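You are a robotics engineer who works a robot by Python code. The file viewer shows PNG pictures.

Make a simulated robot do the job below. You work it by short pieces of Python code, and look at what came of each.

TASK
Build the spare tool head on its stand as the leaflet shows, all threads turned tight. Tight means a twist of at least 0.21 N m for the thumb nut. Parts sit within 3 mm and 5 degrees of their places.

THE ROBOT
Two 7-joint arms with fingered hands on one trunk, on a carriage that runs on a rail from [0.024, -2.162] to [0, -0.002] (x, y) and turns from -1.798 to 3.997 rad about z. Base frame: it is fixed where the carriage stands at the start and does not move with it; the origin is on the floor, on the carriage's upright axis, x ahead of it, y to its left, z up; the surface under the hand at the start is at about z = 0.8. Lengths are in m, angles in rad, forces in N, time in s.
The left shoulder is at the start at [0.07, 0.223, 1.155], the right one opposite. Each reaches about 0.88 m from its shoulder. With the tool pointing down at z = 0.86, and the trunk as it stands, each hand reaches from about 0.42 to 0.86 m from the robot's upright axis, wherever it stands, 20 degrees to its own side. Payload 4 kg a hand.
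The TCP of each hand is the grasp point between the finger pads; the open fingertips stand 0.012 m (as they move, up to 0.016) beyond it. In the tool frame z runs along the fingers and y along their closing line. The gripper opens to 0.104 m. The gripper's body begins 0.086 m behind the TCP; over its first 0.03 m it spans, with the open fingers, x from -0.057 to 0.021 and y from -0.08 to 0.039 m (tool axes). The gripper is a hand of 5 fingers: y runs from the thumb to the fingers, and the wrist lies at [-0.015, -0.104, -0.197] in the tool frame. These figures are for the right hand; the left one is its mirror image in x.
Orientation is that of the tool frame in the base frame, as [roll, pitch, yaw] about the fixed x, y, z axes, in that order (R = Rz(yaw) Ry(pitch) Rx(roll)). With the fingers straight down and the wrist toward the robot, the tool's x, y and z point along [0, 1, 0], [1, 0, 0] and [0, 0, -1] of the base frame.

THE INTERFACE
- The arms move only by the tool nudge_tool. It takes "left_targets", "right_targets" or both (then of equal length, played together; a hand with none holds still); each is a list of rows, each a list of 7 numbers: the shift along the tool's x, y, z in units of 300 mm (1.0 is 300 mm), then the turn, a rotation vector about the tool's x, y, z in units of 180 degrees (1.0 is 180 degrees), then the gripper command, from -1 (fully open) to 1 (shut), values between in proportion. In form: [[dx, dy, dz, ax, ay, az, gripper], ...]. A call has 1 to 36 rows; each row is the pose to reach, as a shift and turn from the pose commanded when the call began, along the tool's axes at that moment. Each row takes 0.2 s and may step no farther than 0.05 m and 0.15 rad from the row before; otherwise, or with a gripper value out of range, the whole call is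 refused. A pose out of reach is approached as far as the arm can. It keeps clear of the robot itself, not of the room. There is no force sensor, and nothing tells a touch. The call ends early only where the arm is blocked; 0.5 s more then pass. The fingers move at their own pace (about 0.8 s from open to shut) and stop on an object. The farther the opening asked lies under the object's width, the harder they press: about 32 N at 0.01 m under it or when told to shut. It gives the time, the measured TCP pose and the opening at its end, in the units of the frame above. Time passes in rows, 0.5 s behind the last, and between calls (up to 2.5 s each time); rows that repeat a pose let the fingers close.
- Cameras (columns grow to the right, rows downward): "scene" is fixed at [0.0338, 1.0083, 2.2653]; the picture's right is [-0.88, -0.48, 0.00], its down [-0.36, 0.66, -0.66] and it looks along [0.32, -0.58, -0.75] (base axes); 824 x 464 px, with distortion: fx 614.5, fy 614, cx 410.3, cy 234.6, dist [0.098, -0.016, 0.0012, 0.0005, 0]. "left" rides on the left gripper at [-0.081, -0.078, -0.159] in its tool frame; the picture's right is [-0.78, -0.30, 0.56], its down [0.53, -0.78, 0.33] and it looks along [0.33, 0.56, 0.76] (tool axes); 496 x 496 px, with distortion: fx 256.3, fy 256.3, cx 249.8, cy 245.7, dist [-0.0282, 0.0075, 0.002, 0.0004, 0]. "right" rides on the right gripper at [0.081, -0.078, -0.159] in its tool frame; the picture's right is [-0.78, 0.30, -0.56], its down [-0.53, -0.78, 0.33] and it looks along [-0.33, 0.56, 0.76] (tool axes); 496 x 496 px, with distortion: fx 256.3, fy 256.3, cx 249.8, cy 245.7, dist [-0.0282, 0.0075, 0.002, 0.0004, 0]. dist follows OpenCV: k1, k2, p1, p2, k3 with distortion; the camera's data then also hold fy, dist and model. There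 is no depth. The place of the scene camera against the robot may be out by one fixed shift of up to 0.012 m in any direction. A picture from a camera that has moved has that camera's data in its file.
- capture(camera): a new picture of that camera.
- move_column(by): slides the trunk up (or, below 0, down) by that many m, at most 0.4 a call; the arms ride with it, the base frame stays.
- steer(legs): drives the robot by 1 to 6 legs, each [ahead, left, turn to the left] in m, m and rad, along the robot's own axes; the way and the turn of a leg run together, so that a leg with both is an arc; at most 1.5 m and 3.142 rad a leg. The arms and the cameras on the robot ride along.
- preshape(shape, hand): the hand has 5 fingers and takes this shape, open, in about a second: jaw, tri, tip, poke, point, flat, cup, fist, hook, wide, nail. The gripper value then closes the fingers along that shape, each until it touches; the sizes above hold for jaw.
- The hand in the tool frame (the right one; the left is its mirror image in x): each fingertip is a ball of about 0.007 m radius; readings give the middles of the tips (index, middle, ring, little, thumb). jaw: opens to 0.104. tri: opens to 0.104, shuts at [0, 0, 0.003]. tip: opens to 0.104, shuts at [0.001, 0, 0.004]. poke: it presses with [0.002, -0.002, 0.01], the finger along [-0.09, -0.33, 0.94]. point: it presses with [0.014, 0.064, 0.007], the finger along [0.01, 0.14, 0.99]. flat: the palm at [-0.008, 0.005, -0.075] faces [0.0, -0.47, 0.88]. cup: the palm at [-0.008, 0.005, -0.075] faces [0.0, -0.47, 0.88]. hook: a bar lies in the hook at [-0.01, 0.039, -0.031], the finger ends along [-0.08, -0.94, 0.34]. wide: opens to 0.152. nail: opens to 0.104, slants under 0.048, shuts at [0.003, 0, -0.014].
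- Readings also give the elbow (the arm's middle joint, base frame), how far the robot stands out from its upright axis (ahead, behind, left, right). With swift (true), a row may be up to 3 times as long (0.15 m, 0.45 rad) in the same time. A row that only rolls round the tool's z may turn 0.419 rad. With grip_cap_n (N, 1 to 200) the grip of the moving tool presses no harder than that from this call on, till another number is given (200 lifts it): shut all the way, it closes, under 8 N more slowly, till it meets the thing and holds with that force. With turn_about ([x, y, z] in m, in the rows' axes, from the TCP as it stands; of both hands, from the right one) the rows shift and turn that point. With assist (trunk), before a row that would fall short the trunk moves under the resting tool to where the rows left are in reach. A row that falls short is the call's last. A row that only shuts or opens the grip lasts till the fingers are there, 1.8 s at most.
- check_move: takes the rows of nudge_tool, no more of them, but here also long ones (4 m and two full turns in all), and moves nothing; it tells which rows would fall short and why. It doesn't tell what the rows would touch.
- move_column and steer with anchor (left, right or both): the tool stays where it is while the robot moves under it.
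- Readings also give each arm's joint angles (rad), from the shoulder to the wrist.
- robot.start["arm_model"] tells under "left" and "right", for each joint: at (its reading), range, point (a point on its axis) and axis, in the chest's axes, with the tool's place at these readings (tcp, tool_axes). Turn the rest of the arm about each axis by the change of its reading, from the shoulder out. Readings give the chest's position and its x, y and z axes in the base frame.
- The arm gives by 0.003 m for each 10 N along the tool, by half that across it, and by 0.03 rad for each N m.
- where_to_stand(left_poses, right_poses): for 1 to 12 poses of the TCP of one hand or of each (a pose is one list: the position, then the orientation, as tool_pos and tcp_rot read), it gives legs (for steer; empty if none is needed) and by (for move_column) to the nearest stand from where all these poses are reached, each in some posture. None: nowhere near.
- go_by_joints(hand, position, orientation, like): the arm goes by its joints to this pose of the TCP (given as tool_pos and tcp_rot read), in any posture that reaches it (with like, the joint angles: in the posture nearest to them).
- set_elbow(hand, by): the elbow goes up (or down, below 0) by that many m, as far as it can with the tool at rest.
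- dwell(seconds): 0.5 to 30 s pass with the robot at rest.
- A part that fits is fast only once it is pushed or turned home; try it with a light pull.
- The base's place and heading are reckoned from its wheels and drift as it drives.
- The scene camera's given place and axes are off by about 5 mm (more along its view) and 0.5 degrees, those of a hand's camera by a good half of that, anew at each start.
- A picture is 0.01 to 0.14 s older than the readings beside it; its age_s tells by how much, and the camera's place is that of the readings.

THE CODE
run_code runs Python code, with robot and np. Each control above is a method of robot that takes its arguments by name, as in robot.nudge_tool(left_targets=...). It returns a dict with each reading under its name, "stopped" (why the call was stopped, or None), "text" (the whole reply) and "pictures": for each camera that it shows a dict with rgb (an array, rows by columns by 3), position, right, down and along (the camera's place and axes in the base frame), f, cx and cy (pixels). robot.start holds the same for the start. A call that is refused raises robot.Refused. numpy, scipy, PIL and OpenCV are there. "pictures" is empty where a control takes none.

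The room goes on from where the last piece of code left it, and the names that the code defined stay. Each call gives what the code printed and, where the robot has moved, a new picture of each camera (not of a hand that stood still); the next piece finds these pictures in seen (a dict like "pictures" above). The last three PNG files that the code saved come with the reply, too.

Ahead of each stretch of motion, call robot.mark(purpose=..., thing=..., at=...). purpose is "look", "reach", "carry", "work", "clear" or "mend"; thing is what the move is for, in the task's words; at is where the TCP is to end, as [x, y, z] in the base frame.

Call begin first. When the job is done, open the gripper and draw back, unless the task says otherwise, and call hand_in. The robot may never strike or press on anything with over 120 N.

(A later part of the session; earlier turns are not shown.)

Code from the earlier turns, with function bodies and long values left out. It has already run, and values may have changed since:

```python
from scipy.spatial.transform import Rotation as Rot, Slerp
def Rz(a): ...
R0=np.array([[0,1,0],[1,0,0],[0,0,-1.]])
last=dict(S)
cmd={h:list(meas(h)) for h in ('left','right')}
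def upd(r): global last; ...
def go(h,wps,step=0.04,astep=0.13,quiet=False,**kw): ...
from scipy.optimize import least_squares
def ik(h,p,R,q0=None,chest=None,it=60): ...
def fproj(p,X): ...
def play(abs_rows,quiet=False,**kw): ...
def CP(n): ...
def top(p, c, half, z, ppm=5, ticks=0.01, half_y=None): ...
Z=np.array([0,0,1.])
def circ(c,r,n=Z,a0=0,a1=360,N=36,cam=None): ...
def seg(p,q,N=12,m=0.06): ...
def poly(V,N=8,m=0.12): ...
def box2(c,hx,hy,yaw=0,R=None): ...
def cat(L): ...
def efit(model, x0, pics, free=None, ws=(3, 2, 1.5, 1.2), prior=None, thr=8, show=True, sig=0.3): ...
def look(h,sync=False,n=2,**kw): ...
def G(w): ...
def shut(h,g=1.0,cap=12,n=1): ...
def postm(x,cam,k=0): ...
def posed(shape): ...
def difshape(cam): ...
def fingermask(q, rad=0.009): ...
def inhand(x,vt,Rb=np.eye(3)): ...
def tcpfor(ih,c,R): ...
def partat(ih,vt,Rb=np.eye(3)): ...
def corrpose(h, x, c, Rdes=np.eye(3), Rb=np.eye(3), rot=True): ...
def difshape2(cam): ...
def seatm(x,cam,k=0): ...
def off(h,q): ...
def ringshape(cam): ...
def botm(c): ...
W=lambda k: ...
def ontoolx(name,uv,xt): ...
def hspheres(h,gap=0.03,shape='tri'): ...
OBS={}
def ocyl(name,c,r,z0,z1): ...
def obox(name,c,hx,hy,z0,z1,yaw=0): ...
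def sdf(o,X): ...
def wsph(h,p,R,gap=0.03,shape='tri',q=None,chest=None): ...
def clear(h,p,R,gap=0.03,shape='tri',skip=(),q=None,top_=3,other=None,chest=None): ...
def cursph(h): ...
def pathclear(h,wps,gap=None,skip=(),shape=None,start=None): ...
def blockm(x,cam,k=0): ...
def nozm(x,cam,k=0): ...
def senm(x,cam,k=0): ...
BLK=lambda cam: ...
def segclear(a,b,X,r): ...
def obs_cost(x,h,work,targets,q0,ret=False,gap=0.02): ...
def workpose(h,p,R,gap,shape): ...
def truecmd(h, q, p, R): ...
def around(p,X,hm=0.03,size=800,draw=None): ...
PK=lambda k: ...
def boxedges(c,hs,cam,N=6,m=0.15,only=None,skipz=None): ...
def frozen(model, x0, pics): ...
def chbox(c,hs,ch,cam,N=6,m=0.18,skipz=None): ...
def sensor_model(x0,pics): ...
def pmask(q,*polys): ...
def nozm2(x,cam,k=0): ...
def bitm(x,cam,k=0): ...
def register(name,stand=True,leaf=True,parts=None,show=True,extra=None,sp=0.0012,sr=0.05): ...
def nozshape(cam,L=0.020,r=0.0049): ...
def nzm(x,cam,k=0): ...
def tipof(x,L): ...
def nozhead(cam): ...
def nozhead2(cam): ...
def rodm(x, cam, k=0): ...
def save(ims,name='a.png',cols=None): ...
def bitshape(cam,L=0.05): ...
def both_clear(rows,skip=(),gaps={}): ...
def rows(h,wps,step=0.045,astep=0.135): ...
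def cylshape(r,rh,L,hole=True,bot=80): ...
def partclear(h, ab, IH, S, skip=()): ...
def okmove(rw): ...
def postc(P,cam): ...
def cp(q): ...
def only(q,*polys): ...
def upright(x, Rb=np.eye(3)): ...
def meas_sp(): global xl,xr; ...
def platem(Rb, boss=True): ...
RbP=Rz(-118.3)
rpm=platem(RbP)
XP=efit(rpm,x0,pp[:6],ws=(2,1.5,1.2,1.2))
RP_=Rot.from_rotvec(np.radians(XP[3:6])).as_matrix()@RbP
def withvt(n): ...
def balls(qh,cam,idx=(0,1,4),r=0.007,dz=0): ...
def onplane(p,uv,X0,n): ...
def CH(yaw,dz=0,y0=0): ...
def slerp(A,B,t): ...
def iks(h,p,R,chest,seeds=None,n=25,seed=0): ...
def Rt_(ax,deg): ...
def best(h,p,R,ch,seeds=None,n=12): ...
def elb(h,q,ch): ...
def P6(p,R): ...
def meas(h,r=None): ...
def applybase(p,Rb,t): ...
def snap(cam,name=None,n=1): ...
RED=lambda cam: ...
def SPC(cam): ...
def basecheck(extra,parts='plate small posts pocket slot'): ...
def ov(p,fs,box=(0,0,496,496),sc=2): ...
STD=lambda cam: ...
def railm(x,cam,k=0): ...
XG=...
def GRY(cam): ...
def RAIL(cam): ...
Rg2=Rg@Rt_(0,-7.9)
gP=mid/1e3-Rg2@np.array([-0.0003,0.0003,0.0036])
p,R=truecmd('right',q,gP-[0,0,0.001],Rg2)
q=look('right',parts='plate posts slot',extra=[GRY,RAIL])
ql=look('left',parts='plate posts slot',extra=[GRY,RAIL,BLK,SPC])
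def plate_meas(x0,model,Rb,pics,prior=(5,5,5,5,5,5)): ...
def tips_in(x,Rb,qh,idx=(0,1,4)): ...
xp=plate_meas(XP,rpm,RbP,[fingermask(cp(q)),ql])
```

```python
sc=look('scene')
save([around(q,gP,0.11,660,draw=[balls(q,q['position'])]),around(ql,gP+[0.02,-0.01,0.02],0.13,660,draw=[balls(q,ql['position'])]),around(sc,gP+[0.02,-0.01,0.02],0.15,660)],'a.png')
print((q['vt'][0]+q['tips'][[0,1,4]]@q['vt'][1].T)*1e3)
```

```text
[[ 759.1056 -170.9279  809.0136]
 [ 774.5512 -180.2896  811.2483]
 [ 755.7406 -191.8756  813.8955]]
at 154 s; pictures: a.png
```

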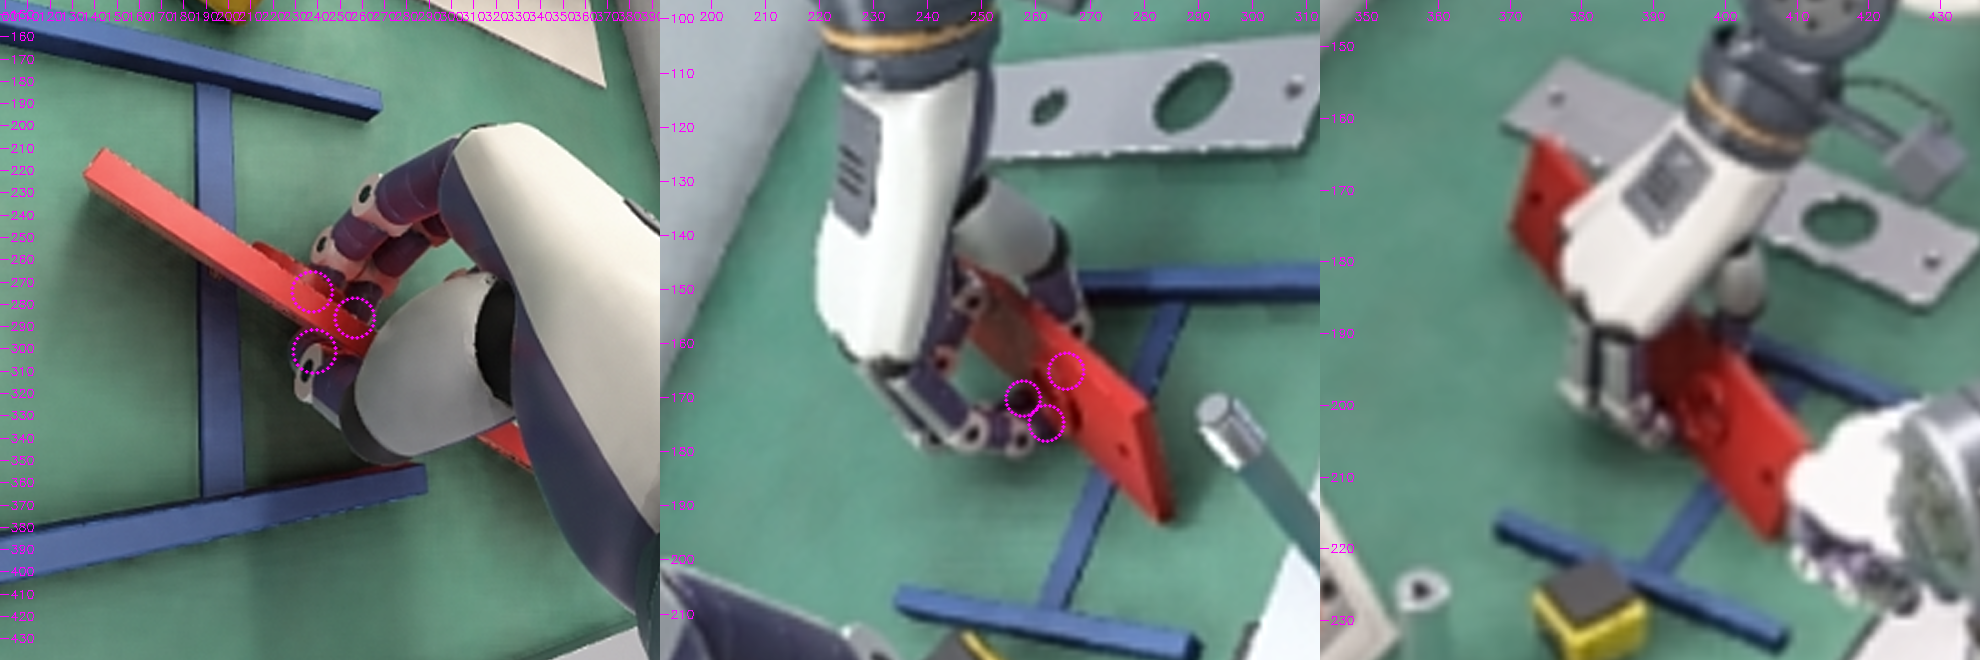

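```python
def plateshape(s,boss=True):
    s=np.array(s)/1e3;hl,hw,T=s[6:9]
    def sh(cl):
        L=[];up=cl[2]>0;dn=cl[2]<-T
        for sx in(1,-1):
            a=sx*cl[0]>hw;b=sx*cl[1]>hl
            if up or a: L.append(seg([sx*hw,-hl,0],[sx*hw,hl,0],30,0.02))
            if dn or a: L.append(seg([sx*hw,-hl,-T],[sx*hw,hl,-T],30,0.02))
            if up or b: L.append(seg([-hw,sx*hl,0],[hw,sx*hl,0],10,0.08))
            if dn or b: L.append(seg([-hw,sx*hl,-T],[hw,sx*hl,-T],10,0.08))
            for sy in(1,-1):
                if a or sy*cl[1]>hl: L.append(seg([sx*hw,sy*hl,0],[sx*hw,sy*hl,-T],3,0.25))
        z=0 if up else -T
        if abs(cl[2])>0.2*np.linalg.norm(cl):
            L+=[circ(np.array([0,sv*0.1062,z]),s[9],Z,N=12) for sv in(1,-1)]+[circ(np.array([0,s[10],z]),s[11],Z,N=28)]
            if boss and up: L+=[circ(np.array([0,s[12],s[14]]),s[13],Z,N=20),circ(np.array([0,s[12],s[14]]),s[15],Z,N=16)]
            if not boss: L+=[circ(np.array([0,s[12],z]),s[13],Z,N=28)]
        return L
    return sh
def pmodel(shape,c0,Rb):
    # pose model about the guess (c0 in m, Rb); visibility is taken from the guess
    def m(x,cam,k=0):
        R=Rot.from_rotvec(np.radians(x[3:6])).as_matrix()@Rb;c=x[:3]/1e3
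        return [(c+W@R.T,Tn@R.T) for W,Tn in shape(Rb.T@(np.array(cam)-c0))]
    return m
def pfit(shape,c,R,pics,ws=((3,2),(1.5,1.2)),prior=(5,5,5,5,5,5),free=range(6),show=True):
    for i,w in enumerate(ws):
        x=efit(pmodel(shape,c,R),np.r_[c*1e3,0,0,0],pics,free=free,ws=w,prior=prior,show=show and i==len(ws)-1)
        c=x[:3]/1e3;R=Rot.from_rotvec(np.radians(x[3:6])).as_matrix()@R
    return c,R
def pdraw(shape,c,R,p): return cat(pmodel(shape,c,R)(np.r_[c*1e3,0,0,0],p['position']))[0]
REDS=plateshape(XP);GRYS=plateshape(XG,False)
# first guess from picked corners
obs=[(q,(136.5,221.5),(1,-1,-1)),(q,(144.5,210.5),(1,-1,0)),(ql,(276.3,173.3),(1,-1,0)),(ql,(279.8,170.5),(1,-1,-1)),(ql,(282,193),(-1,-1,0)),(ql,(285,191),(-1,-1,-1)),(ql,(276,180),(0,-0.885,0)),(sc,(370.2,174),(-1,1,0)),(sc,(373.5,162.5),(1,1,0)),(sc,(373.8,170.3),(0,0.885,0)),(sc,(406,209.7),(0,-0.885,0)),(sc,(406.5,219),(-1,-1,0))]
def rs(x):
    R=RP_@Rot.from_rotvec(x[3:]).as_matrix()
    return np.concatenate([fproj(p,(x[:3]+R@(np.array(k)*XP[[7,6,8]]/1e3))[None])[0]-uv for p,uv,k in obs])
s=least_squares(rs,np.r_[0.78,-0.205,0.825,0,-1,0]);print(s.fun.round(1))
cP=s.x[:3];RPc=RP_@Rot.from_rotvec(s.x[3:]).as_matrix()
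qlm=pmask(cp(ql),[(220,100),(265,100),(270,160),(245,143),(247,157),(262,170),(266,182),(230,185)])
cP,RPc=pfit(REDS,cP,RPc,[fingermask(cp(q)),qlm]);print(cP,RPc.round(3))
def tipsin(c,R,qh,idx=(0,1,4)):
    v,Rv=qh['vt'];print('tips in the part frame',((v+qh['tips'][list(idx)]@Rv.T-c)@R*1e3).round(1).tolist())
tipsin(cP,RPc,q)
for k in((-1,-1,0),(-1,-1,-1),(-1,1,0),(-1,1,-1),(1,-1,0),(1,1,0)): print(k,((cP+RPc@(np.array(k)*XP[[7,6,8]]/1e3))*1e3).round(1))
save([around(q,gP,0.11,660,draw=[pdraw(REDS,cP,RPc,q)]),around(ql,gP+[0.02,-0.01,0.02],0.13,660,draw=[pdraw(REDS,cP,RPc,ql)]),around(sc,gP+[0.02,-0.01,0.02],0.15,660,draw=[pdraw(REDS,cP,RPc,sc)])],'a.png')
```

```text
[-0.2  0.2  0.6 -0.4  0.7 -0.8  0.5  0.   0.6  0.3  0.6  0.5  0.3 -0.2 -0.4  0.5  0.3 -1.  -0.   0.1 -0.1 -0.1 -0.8 -0.1]
fit [ 788.86 -201.74  827.5    -0.03   -0.15   -0.14] 
 sd [0.1  0.18 0.43 0.18 0.21 0.1 ] n [43, 93] med px 0.14
[ 0.7889 -0.2017  0.8275] [[-0.153  0.866  0.475]
 [-0.301 -0.499  0.812]
 [ 0.941 -0.019  0.337]]
tips in the part frame [[-22.1, -40.8, 4.7], [-19.6, -22.8, 5.1], [-10.7, -33.4, -12.3]]
(-1, -1, 0) [ 689.  -133.7  804.4]
(-1, -1, -1) [ 685.7 -139.6  802. ]
(-1, 1, 0) [ 896.9 -253.5  800. ]
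(-1, 1, -1) [ 893.5 -259.3  797.5]
(1, -1, 0) [ 680.8 -150.   855. ]
(1, 1, 0) [ 888.7 -269.7  850.6]
at 154 s; pictures: a.png
```

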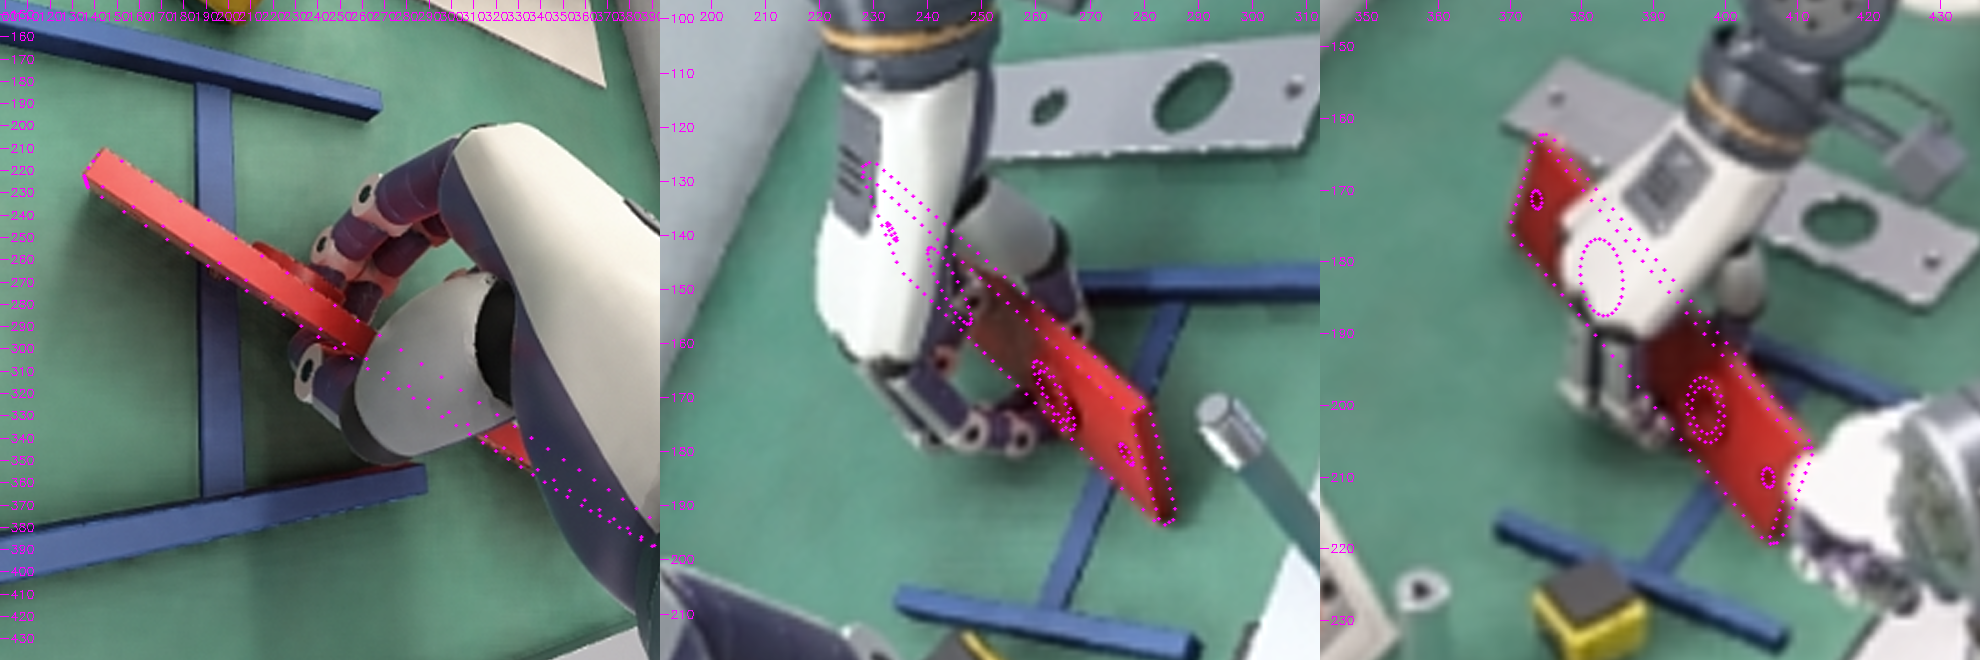

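```python
cn=['r55','r57','r58','l44','l46','l51','r53','l52']
save([around(CP(n),np.array([0.728,-0.047,0.82]),0.045,480) for n in cn],'a.png',4)
save([top(CP(n),(0.728,-0.047),0.05,0.838,ppm=5) for n in('r57','r58','l46')],'b.png',3)
```

```text
at 154 s; pictures: a.png, b.png
```

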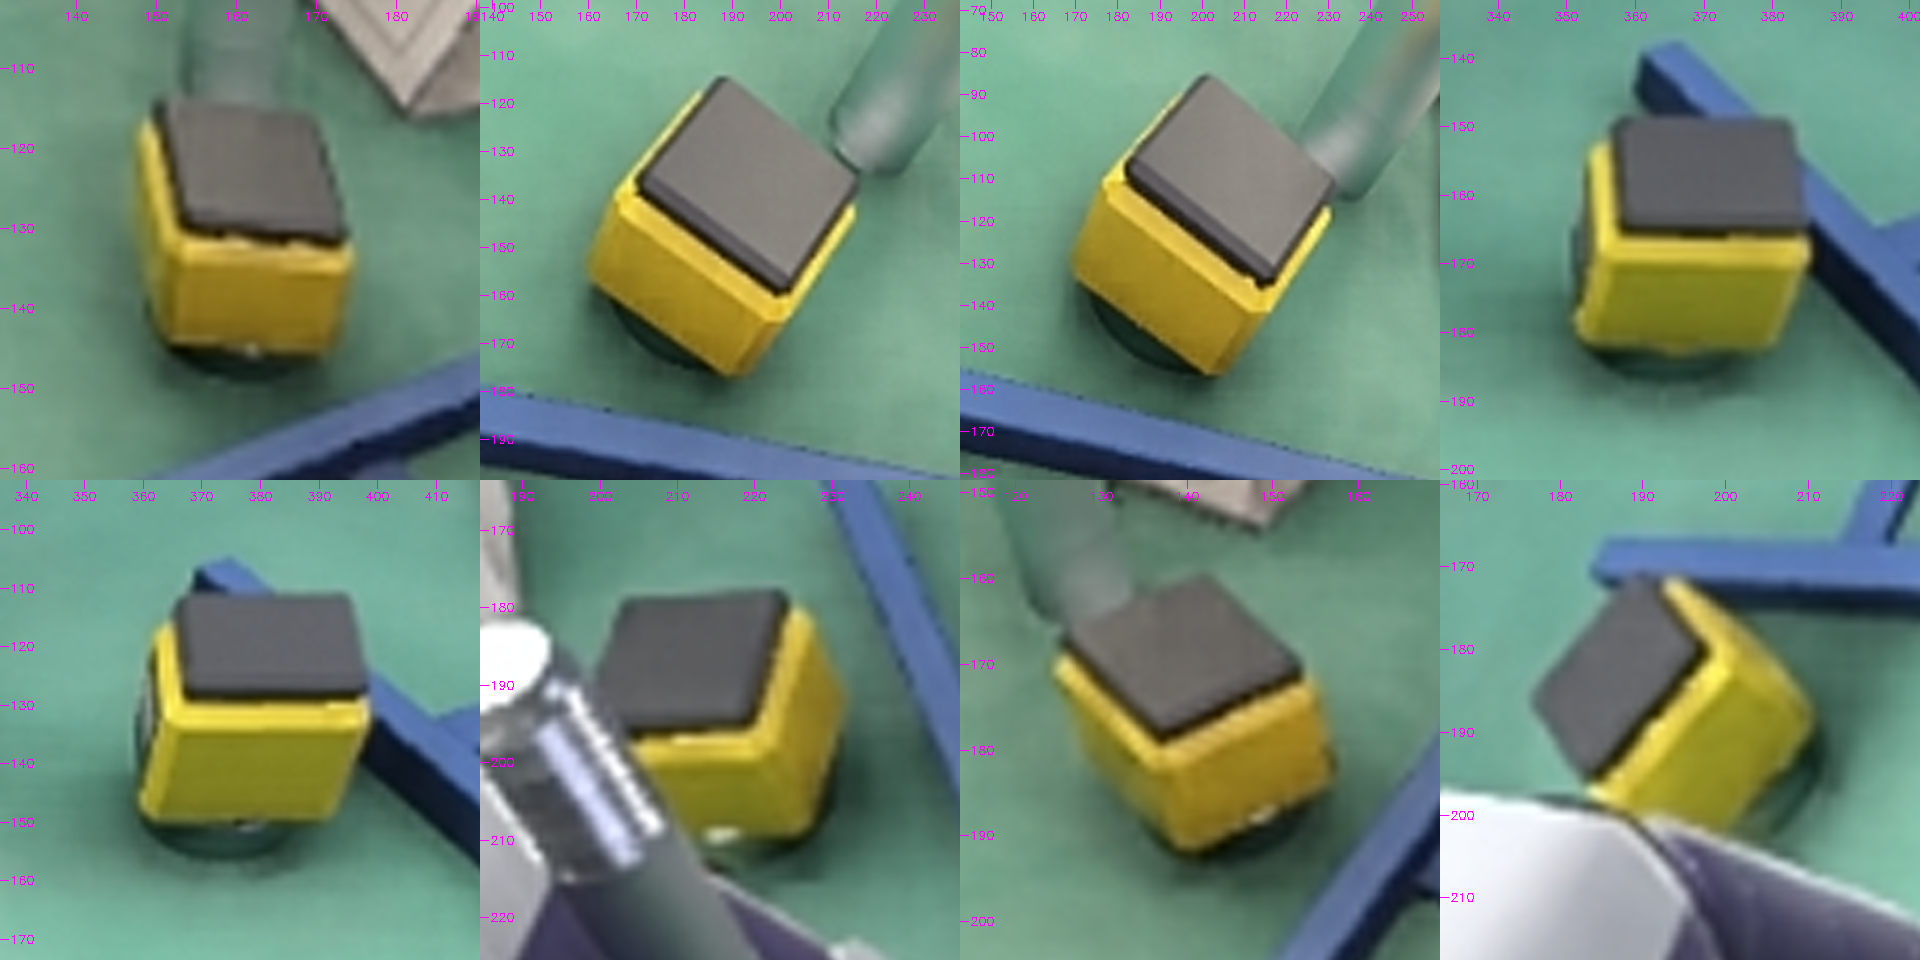

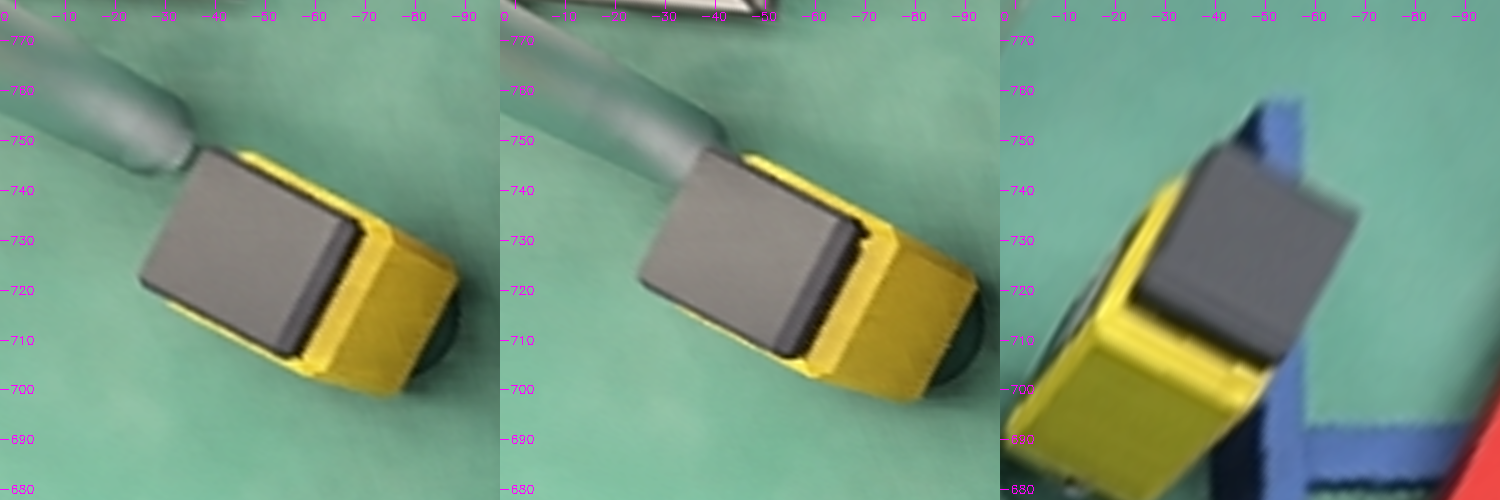

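```python
obox('cube',(0.728,-0.0455),0.018,0.018,0.798,0.838,-27)
def xof(c,R): return np.r_[c*1e3,np.degrees(Rot.from_matrix(R).as_rotvec())]
def ihof(c,R,vt): return vt[1].T@(c-vt[0]),vt[1].T@R
IHp=ihof(cP,RPc,q['vt'])
al=-68;Rflat=Rz(al-90);cflat=np.array([0.709,-0.182,0.810+0.00715])
Rup=Rflat@Rt_(1,-70);print(Rup.round(2))
edge=np.array([-XP[7],0,-XP[8]])/1e3
cup=cflat+Rflat@edge-Rup@edge
PLS=np.array([[u,v,-0.0036,0.0045] for u in(-0.024,0,0.024) for v in np.linspace(-0.117,0.117,27)])
t1,R1=tcpfor(IHp,cup+[0,0,0.008],Rup);t1c,R1c=truecmd('right',q,t1,R1)
p0,R0c=cmd['right']
rw={'right':rows('right',[(p0+[0,0,0.01],R0c,None,0.005),(p0+[-0.004,0.004,0.022],slerp(R0c,R1c,0.05),None,0.008),((p0+t1c)/2+[0,0,0.016],slerp(R0c,R1c,0.5),None,0.012),(t1c,R1c,None,0.012)],astep=0.08)}
both_clear(rw,gaps={'right':0.012});partclear('right',rw['right'][3:],IHp,PLS,('table',))
if okmove(rw):
    robot.mark(purpose='mend',thing='red plate',at=[float(v) for v in t1])
    r=play(rw)
    q=look('right',parts='plate posts slot',extra=[GRY,RAIL]);ql=look('left',parts='plate posts slot',extra=[GRY,RAIL,BLK,SPC])
    c0=q['vt'][0]+q['vt'][1]@IHp[0];R0p=q['vt'][1]@IHp[1]
    save([around(q,q['vt'][0],0.13,900,draw=[pdraw(REDS,c0,R0p,q)]),around(ql,c0,0.13,900,draw=[pdraw(REDS,c0,R0p,ql)])],'a.png')
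```

```text
[[-0.32  0.37  0.87]
 [-0.13 -0.93  0.35]
 [ 0.94  0.    0.34]]
rows {'right': 13} [(0.4, 'right', 'table', 'middle', 0), (17.1, 'right', 'postR', 'forearm', 12), (21.5, 'right', 'railR', 'thumb', 0), (32.4, 'right', 'railL', 'index', 12), (46.6, 'right', 'cube', 'index', 12)] {'right': np.float64(0.0002)} {'right': [0.5, 0.8, -0.7, 1.3, 0.6, -0.9, 0.6]}
right part clearance [(7.6, 'railR', 9), (7.7, 'railL', 9), (11.2, 'cube', 9), (63.1, 'stand', 8), (92.4, 'ringlight', 3)]
every row is in reach
right pos [ 0.7189 -0.1454  0.8295] err mm [-0.1 -1.1 -0.5] rot err deg [-0.21 -0.02  0.18] gap 0.0097 t 157.5
r61 reg: leaf 0 edges 219 med px 0.2 d mm [0.8 0.8 0.2] sd [0.13 0.12 0.15]
  vis tcp [ 719.2 -144.8  829.4] vis-cmd [ 0.2 -0.5 -0.6] [-0.39 -0.04  0.18]
l57 reg: leaf 1 edges 567 med px 0.19 d mm [-0.4 -0.3 -1.4] sd [0.15 0.14 0.24]
  vis tcp [ 503.4   56.  1035.9] vis-cmd [-0.1  1.1 -1.4] [-0.01 -0.11  0.1 ]
at 157 s; pictures: scene, right, a.png
```

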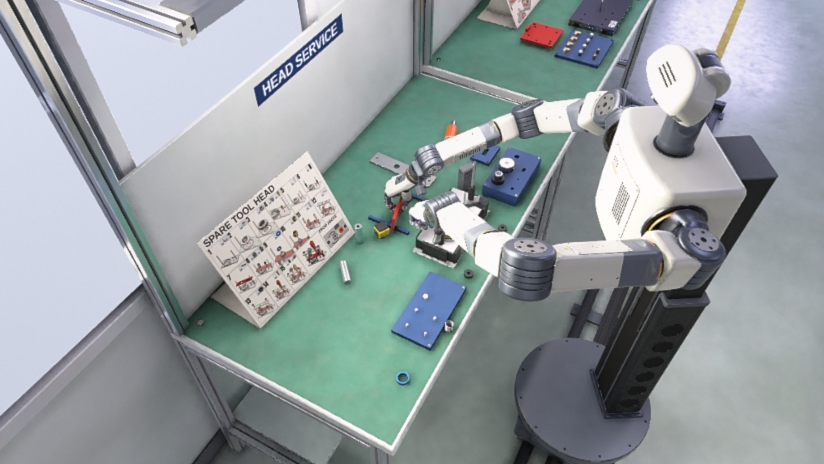

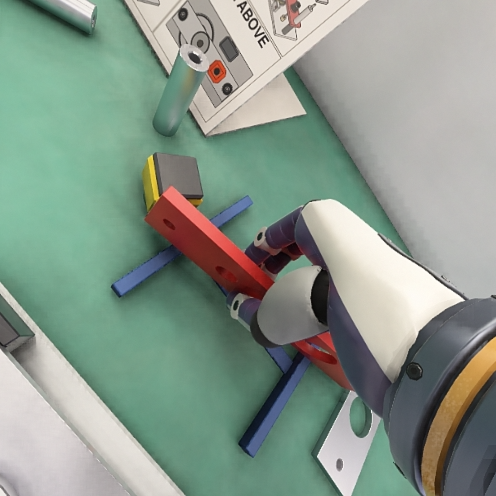

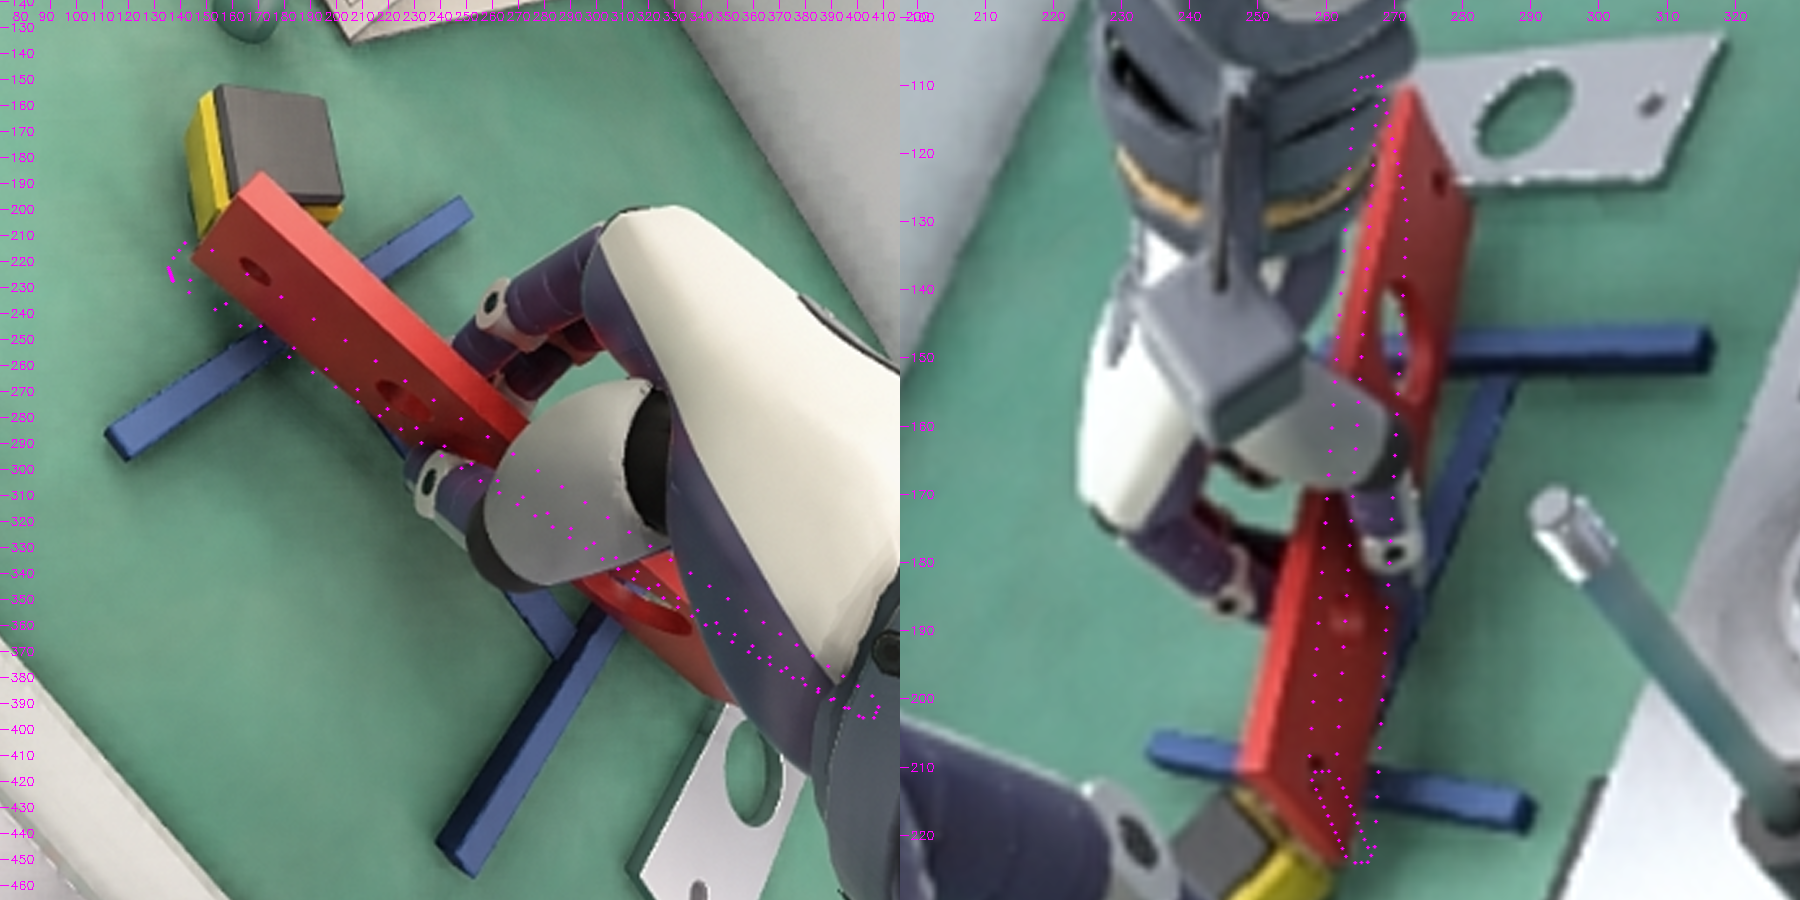

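```python
sc=look('scene')
obs=[(q,(162,192.5),(1,-1,-1)),(q,(171.5,185),(1,-1,0)),(q,(144.5,218.5),(-1,-1,-1)),(q,(168.5,223.5),(0,-0.885,-1)),(ql,(247.3,210.3),(1,-1,0)),(ql,(250.7,210.7),(1,-1,-1)),(ql,(258.3,209.5),(0,-0.885,-1)),(ql,(276.7,124),(0,0.885,-1)),(ql,(272.7,110.5),(1,1,-1)),(ql,(281.7,127),(-1,1,-1))]
def cornerfit(obs,c,R):
    def rs(x):
        Rr=R@Rot.from_rotvec(x[3:]).as_matrix()
        return np.concatenate([fproj(p,(x[:3]+Rr@(np.array(k)*XP[[7,6,8]]/1e3))[None])[0]-uv for p,uv,k in obs])
    s=least_squares(rs,np.r_[c,0,0,0]);print(s.fun.round(1));return s.x[:3],R@Rot.from_rotvec(s.x[3:]).as_matrix()
cP,RPc=cornerfit(obs,c0,R0p)
qlm=pmask(cp(ql),[(220,100),(270,100),(262,150),(272,158),(274,185),(262,183),(260,169),(254,190),(225,190)])
cP,RPc=pfit(REDS,cP,RPc,[fingermask(cp(q)),qlm]);print(cP,RPc.round(3));tipsin(cP,RPc,q);print(q['tips'][[0,1,4]])
for k in((-1,-1,0),(-1,-1,-1),(-1,1,0),(-1,1,-1),(1,-1,0),(1,1,0)): print(k,((cP+RPc@(np.array(k)*XP[[7,6,8]]/1e3))*1e3).round(1))
cubetop=lambda p: cat(poly(box2([0.728,-0.0455,0.838],0.0157,0.0157,-27)))[0]
save([around(q,q['vt'][0],0.13,660,draw=[pdraw(REDS,cP,RPc,q),cubetop(q)]),around(ql,cP,0.13,660,draw=[pdraw(REDS,cP,RPc,ql)]),around(sc,np.array([0.62,-0.22,0.93]),0.25,660,draw=[pdraw(REDS,cP,RPc,sc)])],'a.png')
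print(last['right_elbow'],clear('right',*q['vt'],0.012,'tri',q=np.array(last['right_joint angles']),top_=5))
```

```text
[ 0.2  0.7 -0.4 -0.5 -0.5  0.2  0.9 -0.2 -0.3  0.2 -0.2 -0.4  0.1  1.3 -0.2 -0.1  0.2 -1.4  0.1  1.3]
fit [ 731.18 -174.27  840.88    0.01    0.02    0.01] 
 sd [0.1  0.06 0.18 0.11 0.11 0.06] n [81, 136] med px 0.14
[ 0.7312 -0.1743  0.8409] [[-0.095  0.274  0.957]
 [-0.085 -0.96   0.267]
 [ 0.992 -0.056  0.114]]
tips in the part frame [[-20.0, -40.2, 4.8], [-16.5, -22.7, 5.1], [-11.7, -32.8, -11.9]]
[[ 0.0081  0.0122  0.0046]
 [-0.0094  0.0094  0.0025]
 [ 0.0028 -0.0067  0.0002]]
(-1, -1, 0) [700.8 -56.8 820.9]
(-1, -1, -1) [694.  -58.7 820.1]
(-1, 1, 0) [ 766.6 -287.2  807.5]
(-1, 1, -1) [ 759.8 -289.1  806.7]
(1, -1, 0) [695.7 -61.4 874.2]
(1, 1, 0) [ 761.5 -291.7  860.9]
[0.4293, -0.4243, 1.1053] [(15.9, 'table', 'index'), (17.2, 'postR', 'forearm'), (32.6, 'railL', 'index'), (46.7, 'cube', 'index'), (61.9, 'postL', 'camera')]
at 157 s; pictures: a.png
```

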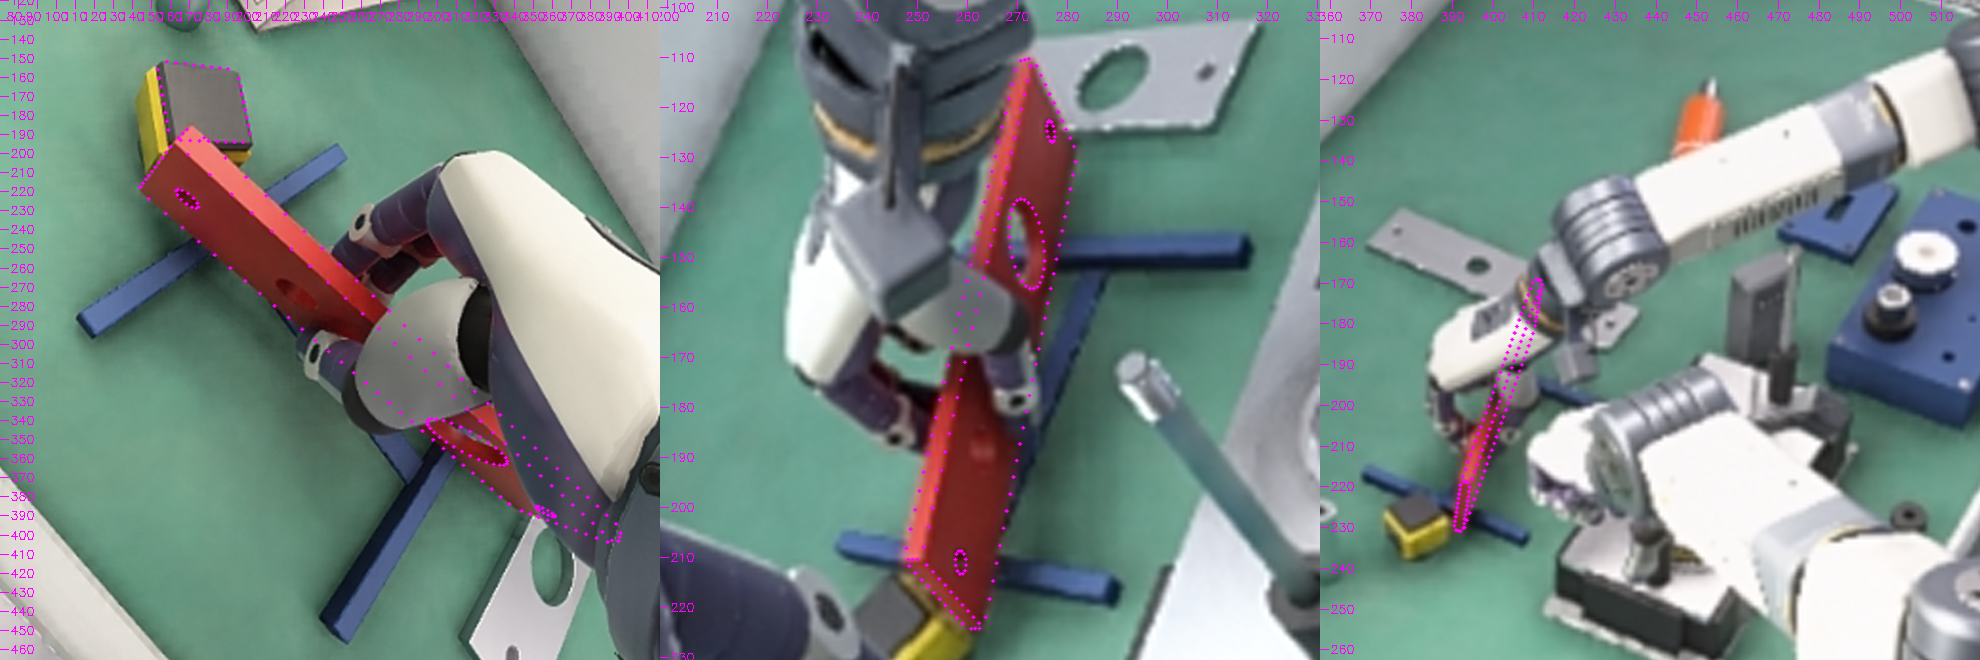

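```python
IHp=ihof(cP,RPc,q['vt'])
al=-71;Rflat=Rz(al-90);cflat=np.array([0.704,-0.183,0.810+0.00715])
Rup=Rflat@Rt_(1,-69);cup=cflat+Rflat@edge-Rup@edge
print([(cflat+Rflat@np.array([a*0.027,b*0.12,0])).round(3).tolist() for a in(-1,1) for b in(-1,1)])
t1,R1=tcpfor(IHp,cup+[0,0,0.000],Rup);t1c,R1c=truecmd('right',q,t1,R1);print(t1,R1.round(2))
e0=last['right_elbow'];r=upd(robot.set_elbow(hand='right',by=0.14));print(e0,last['right_elbow'],last['right_joint angles'],meas('right')[0]-q['tool'][0])
p0,R0c=cmd['right']
rw={'right':rows('right',[(p0*0.6+t1c*0.4+[0,0,0.005],slerp(R0c,R1c,0.4),None,0.004),(t1c+[0,0,0.004],R1c,None,0.005),(t1c,R1c,None,0.002)],astep=0.05)}
both_clear(rw,gaps={'right':0.012});partclear('right',rw['right'],IHp,PLS,('table',));okmove(rw)
```

```text
[[0.69, -0.061, 0.817], [0.769, -0.288, 0.817], [0.639, -0.078, 0.817], [0.718, -0.305, 0.817]]
[ 0.7165 -0.146   0.824 ] [[-0.44  0.88  0.19]
 [ 0.89  0.45 -0.02]
 [-0.1   0.17 -0.98]]
[0.4293, -0.4243, 1.1053] [0.5056, -0.3952, 1.2398] [1.325, 0.895, -2.065, 1.328, 0.852, -0.504, 1.206] [-0.0004  0.0019 -0.0002]
rows {'right': 9} [(10.0, 'right', 'table', 'thumb', 8), (16.6, 'right', 'postR', 'forearm', 8), (29.1, 'right', 'postL', 'camera', 6), (32.1, 'right', 'railL', 'index', 8), (46.7, 'right', 'cube', 'index', 0)] {'right': np.float64(0.0002)} {'right': [1.1, 1.0, -1.9, 1.5, 0.2, -0.6, 1.6]}
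right part clearance [(-1.4, 'railR', 0), (0.5, 'railL', 8), (4.7, 'cube', 0), (64.0, 'stand', 8), (89.2, 'leaf0', 0)]
every row is in reach
at 160 s; pictures: scene
```

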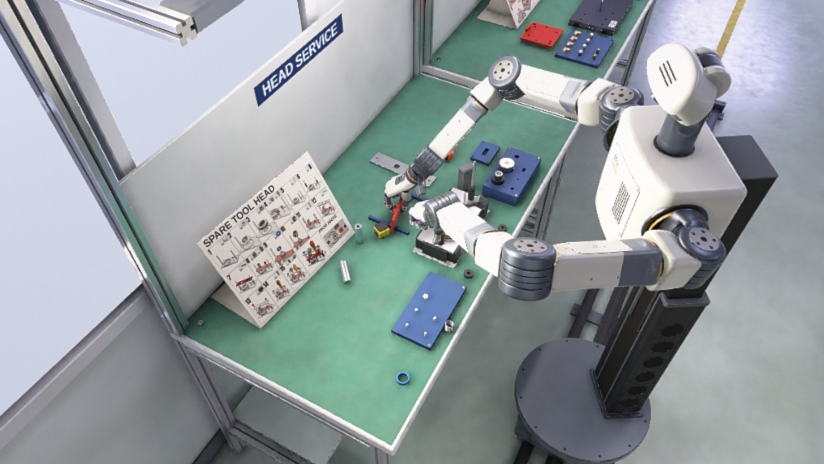

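```python
a=rw['right'][:4];b=rw['right'][4:]
r=play({'right':a},quiet=True);print(last['right_elbow'])
if last['right_elbow'][2]>1.21:
    r=play({'right':b});print(last['right_elbow'])
q=look('right',parts='plate posts slot',extra=[GRY,RAIL]);ql=look('left',parts='plate posts slot',extra=[GRY,RAIL,BLK,SPC])
def pnow(IH,qh): return qh['vt'][0]+qh['vt'][1]@IH[0],qh['vt'][1]@IH[1]
cP,RPc=pfit(REDS,*pnow(IHp,q),[fingermask(cp(q)),ql]);print(cP,RPc.round(3));tipsin(cP,RPc,q)
for k in((-1,-1,0),(-1,-1,-1),(-1,1,0),(-1,1,-1),(1,-1,0),(1,1,0)): print(k,((cP+RPc@(np.array(k)*XP[[7,6,8]]/1e3))*1e3).round(1))
save([around(q,q['vt'][0],0.13,900,draw=[pdraw(REDS,cP,RPc,q),cubetop(q)]),around(ql,cP,0.13,900,draw=[pdraw(REDS,cP,RPc,ql)])],'a.png')
```

```text
[0.4938, -0.4175, 1.225]
right pos [ 0.7168 -0.144   0.8267] err mm [0.5 1.4 2.1] rot err deg [-0.08 -0.07  0.03] gap 0.01 t 162.1
[0.4878, -0.4242, 1.2109]
r62 reg: leaf 5 edges 197 med px 0.16 d mm [ 0.4 -0.4 -0.2] sd [0.06 0.1  0.14]
  vis tcp [ 716.1 -145.   824.9] vis-cmd [-0.3  0.4  0.2] [-0.22 -0.12 -0.05]
l58 reg: leaf 1 edges 532 med px 0.2 d mm [-0.3 -0.3 -1.6] sd [0.15 0.15 0.24]
  vis tcp [ 503.3   55.8 1035.9] vis-cmd [-0.2  0.9 -1.4] [-0.01 -0.13  0.07]
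fit [ 725.59 -174.63  837.73   -0.     -0.08   -0.12] 
 sd [0.13 0.06 0.17 0.1  0.1  0.07] n [87, 108] med px 0.18
[ 0.7256 -0.1746  0.8377] [[-0.307  0.287  0.907]
 [-0.094 -0.958  0.271]
 [ 0.947 -0.002  0.321]]
tips in the part frame [[-17.5, -40.0, 4.1], [-13.9, -23.6, 4.1], [-11.9, -31.5, -13.4]]
(-1, -1, 0) [699.5 -57.2 812.5]
(-1, -1, -1) [693.  -59.1 810.2]
(-1, 1, 0) [ 768.3 -287.   812. ]
(-1, 1, -1) [ 761.8 -289.   809.7]
(1, -1, 0) [682.9 -62.2 863.5]
(1, 1, 0) [ 751.7 -292.1  862.9]
at 162 s; pictures: scene, right, a.png
```

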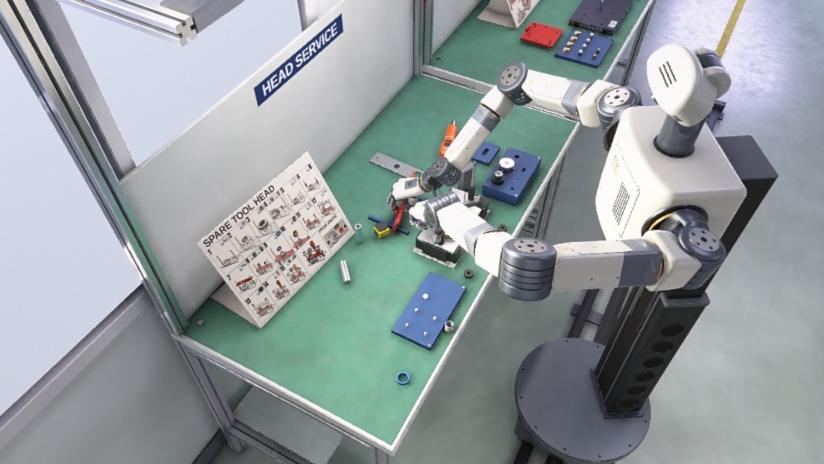

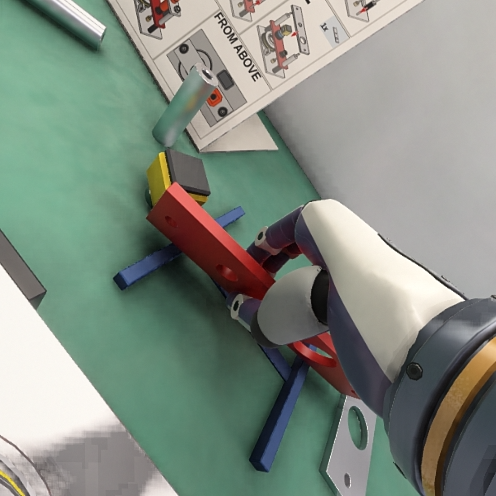

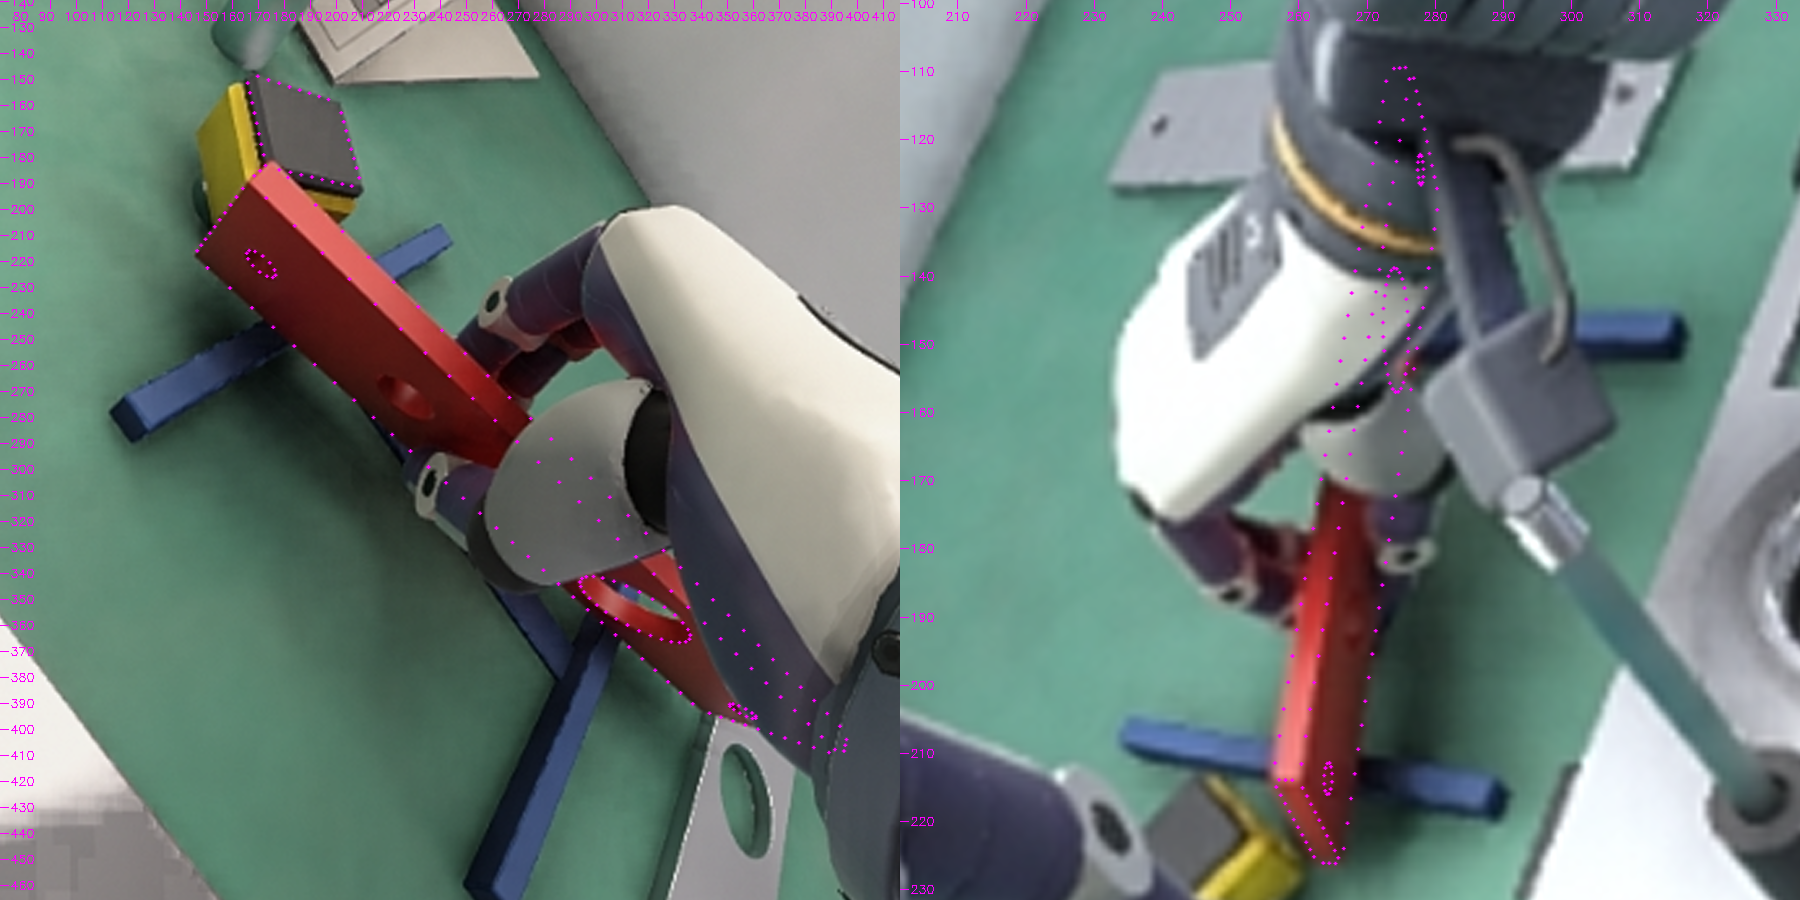

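```python
v,Rv=q['vt'];F0=v+Rv@q['tips'][:2].mean(0);print(F0,v+Rv@q['tips'][4])
Rlev=Rz(-73.3+90)@R0;print(Rlev.round(2))
def plan_lay(Rend):
    out=[];n=16
    for i in range(1,n+1):
        t=i/n;g=0.004+0.064*t;R=slerp(Rv,Rend,min(1,t*1.15));F=F0+Rlev[:,1]*0.001+[0,0,-(F0[2]-0.8155)*t]
        p,Rc=truecmd('right',q,F-R@np.array([0,g/2+0.007,0.004]),R);out.append((p,Rc,G(g)))
    return out
for Rend in(Rlev,Rlev@Rt_(1,3),Rlev@Rt_(1,-3),Rlev@Rt_(1,3)@Rt_(0,2)):
    rw={'right':plan_lay(Rend)};print(Rend[2].round(3));both_clear(rw)
X,r_,nm=wsph('right',*rw['right'][-1][:2],0.066,'tri',ik('right',*rw['right'][-1][:2])[0]);d=sdf(OBS['postR'],X)-r_
for i in np.argsort(d)[:5]: print(nm[i],X[i],r_[i],d[i].round(3))
```

```text
[ 0.725  -0.1416  0.8242] [ 0.7081 -0.1469  0.8222]
[[-0.29  0.96  0.  ]
 [ 0.96  0.29  0.  ]
 [ 0.    0.   -1.  ]]
[ 0.  0. -1.]
rows {'right': 16} [(6.7, 'right', 'table', 'middle', 15), (17.4, 'right', 'postR', 'forearm', 0), (22.3, 'right', 'stand', 'thumb', 15), (29.4, 'right', 'postL', 'camera', 0), (32.2, 'right', 'railL', 'index', 14)] {'right': 0} {'right': [1.2, 1.0, -1.9, 1.5, 0.5, -0.7, 1.6]}
[ 0.052  0.    -0.999]
rows {'right': 16} [(6.2, 'right', 'table', 'middle', 15), (17.3, 'right', 'postR', 'forearm', 0), (22.6, 'right', 'stand', 'thumb', 15), (29.6, 'right', 'postL', 'camera', 0), (32.1, 'right', 'railL', 'index', 15)] {'right': 0} {'right': [1.2, 1.0, -1.9, 1.5, 0.5, -0.6, 1.6]}
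[-0.052  0.    -0.999]
rows {'right': 16} [(6.3, 'right', 'table', 'index', 15), (17.4, 'right', 'postR', 'forearm', 0), (21.9, 'right', 'stand', 'thumb', 15), (23.8, 'right', 'postL', 'camera', 15), (32.2, 'right', 'railL', 'index', 14)] {'right': 0} {'right': [1.2, 1.0, -1.9, 1.5, 0.5, -0.7, 1.6]}
[ 0.052 -0.035 -0.998]
rows {'right': 16} [(6.2, 'right', 'table', 'middle', 15), (17.4, 'right', 'postR', 'forearm', 0), (23.5, 'right', 'stand', 'thumb', 15), (29.6, 'right', 'postL', 'camera', 0), (32.1, 'right', 'railL', 'index', 15)] {'right': 0} {'right': [1.2, 1.0, -2.0, 1.5, 0.6, -0.6, 1.5]}
forearm [ 0.5851 -0.24    1.0512] 0.042 0.029
forearm [ 0.5694 -0.2713  1.0802] 0.042 0.036
wrist [ 0.602  -0.2068  1.0201] 0.054 0.039
forearm [ 0.5537 -0.3025  1.1092] 0.042 0.063
cuff [ 0.6278 -0.1967  0.9802] 0.036 0.082
at 162 s; pictures: none, as the robot has not moved
```

```python
rw={'right':plan_lay(Rlev)}
r=play(rw);print(last['right_elbow'])
q=look('right',parts='plate posts slot',extra=[GRY,RAIL]);ql=look('left',parts='plate posts slot',extra=[GRY,RAIL,BLK,SPC])
Rf=Rz(-73.3-90);cf=cP+RPc@edge-Rf@edge
save([around(q,q['vt'][0],0.13,900,draw=[pdraw(REDS,cf,Rf,q),cubetop(q)]),around(ql,cf,0.13,900,draw=[pdraw(REDS,cf,Rf,ql)])],'a.png')
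```

```text
right pos [ 0.6872 -0.1529  0.8192] err mm [ 0.3  0.6 -0.1] rot err deg [0.16 0.21 0.21] gap 0.0694 t 165.8
[0.4893, -0.4289, 1.2185]
r63 reg: leaf 0 edges 137 med px 0.22 d mm [ 0.4  0.3 -0.6] sd [0.1  0.17 0.16]
  vis tcp [ 687.1 -153.5  818.7] vis-cmd [ 0.1 -0.  -0.6] [0.13 0.21 0.05]
l59 reg: leaf 1 edges 536 med px 0.2 d mm [-0.4 -0.3 -1.3] sd [0.14 0.15 0.24]
  vis tcp [ 503.4   56.  1035.9] vis-cmd [-0.1  1.1 -1.4] [-0.   -0.11  0.08]
at 166 s; pictures: scene, right, a.png
```

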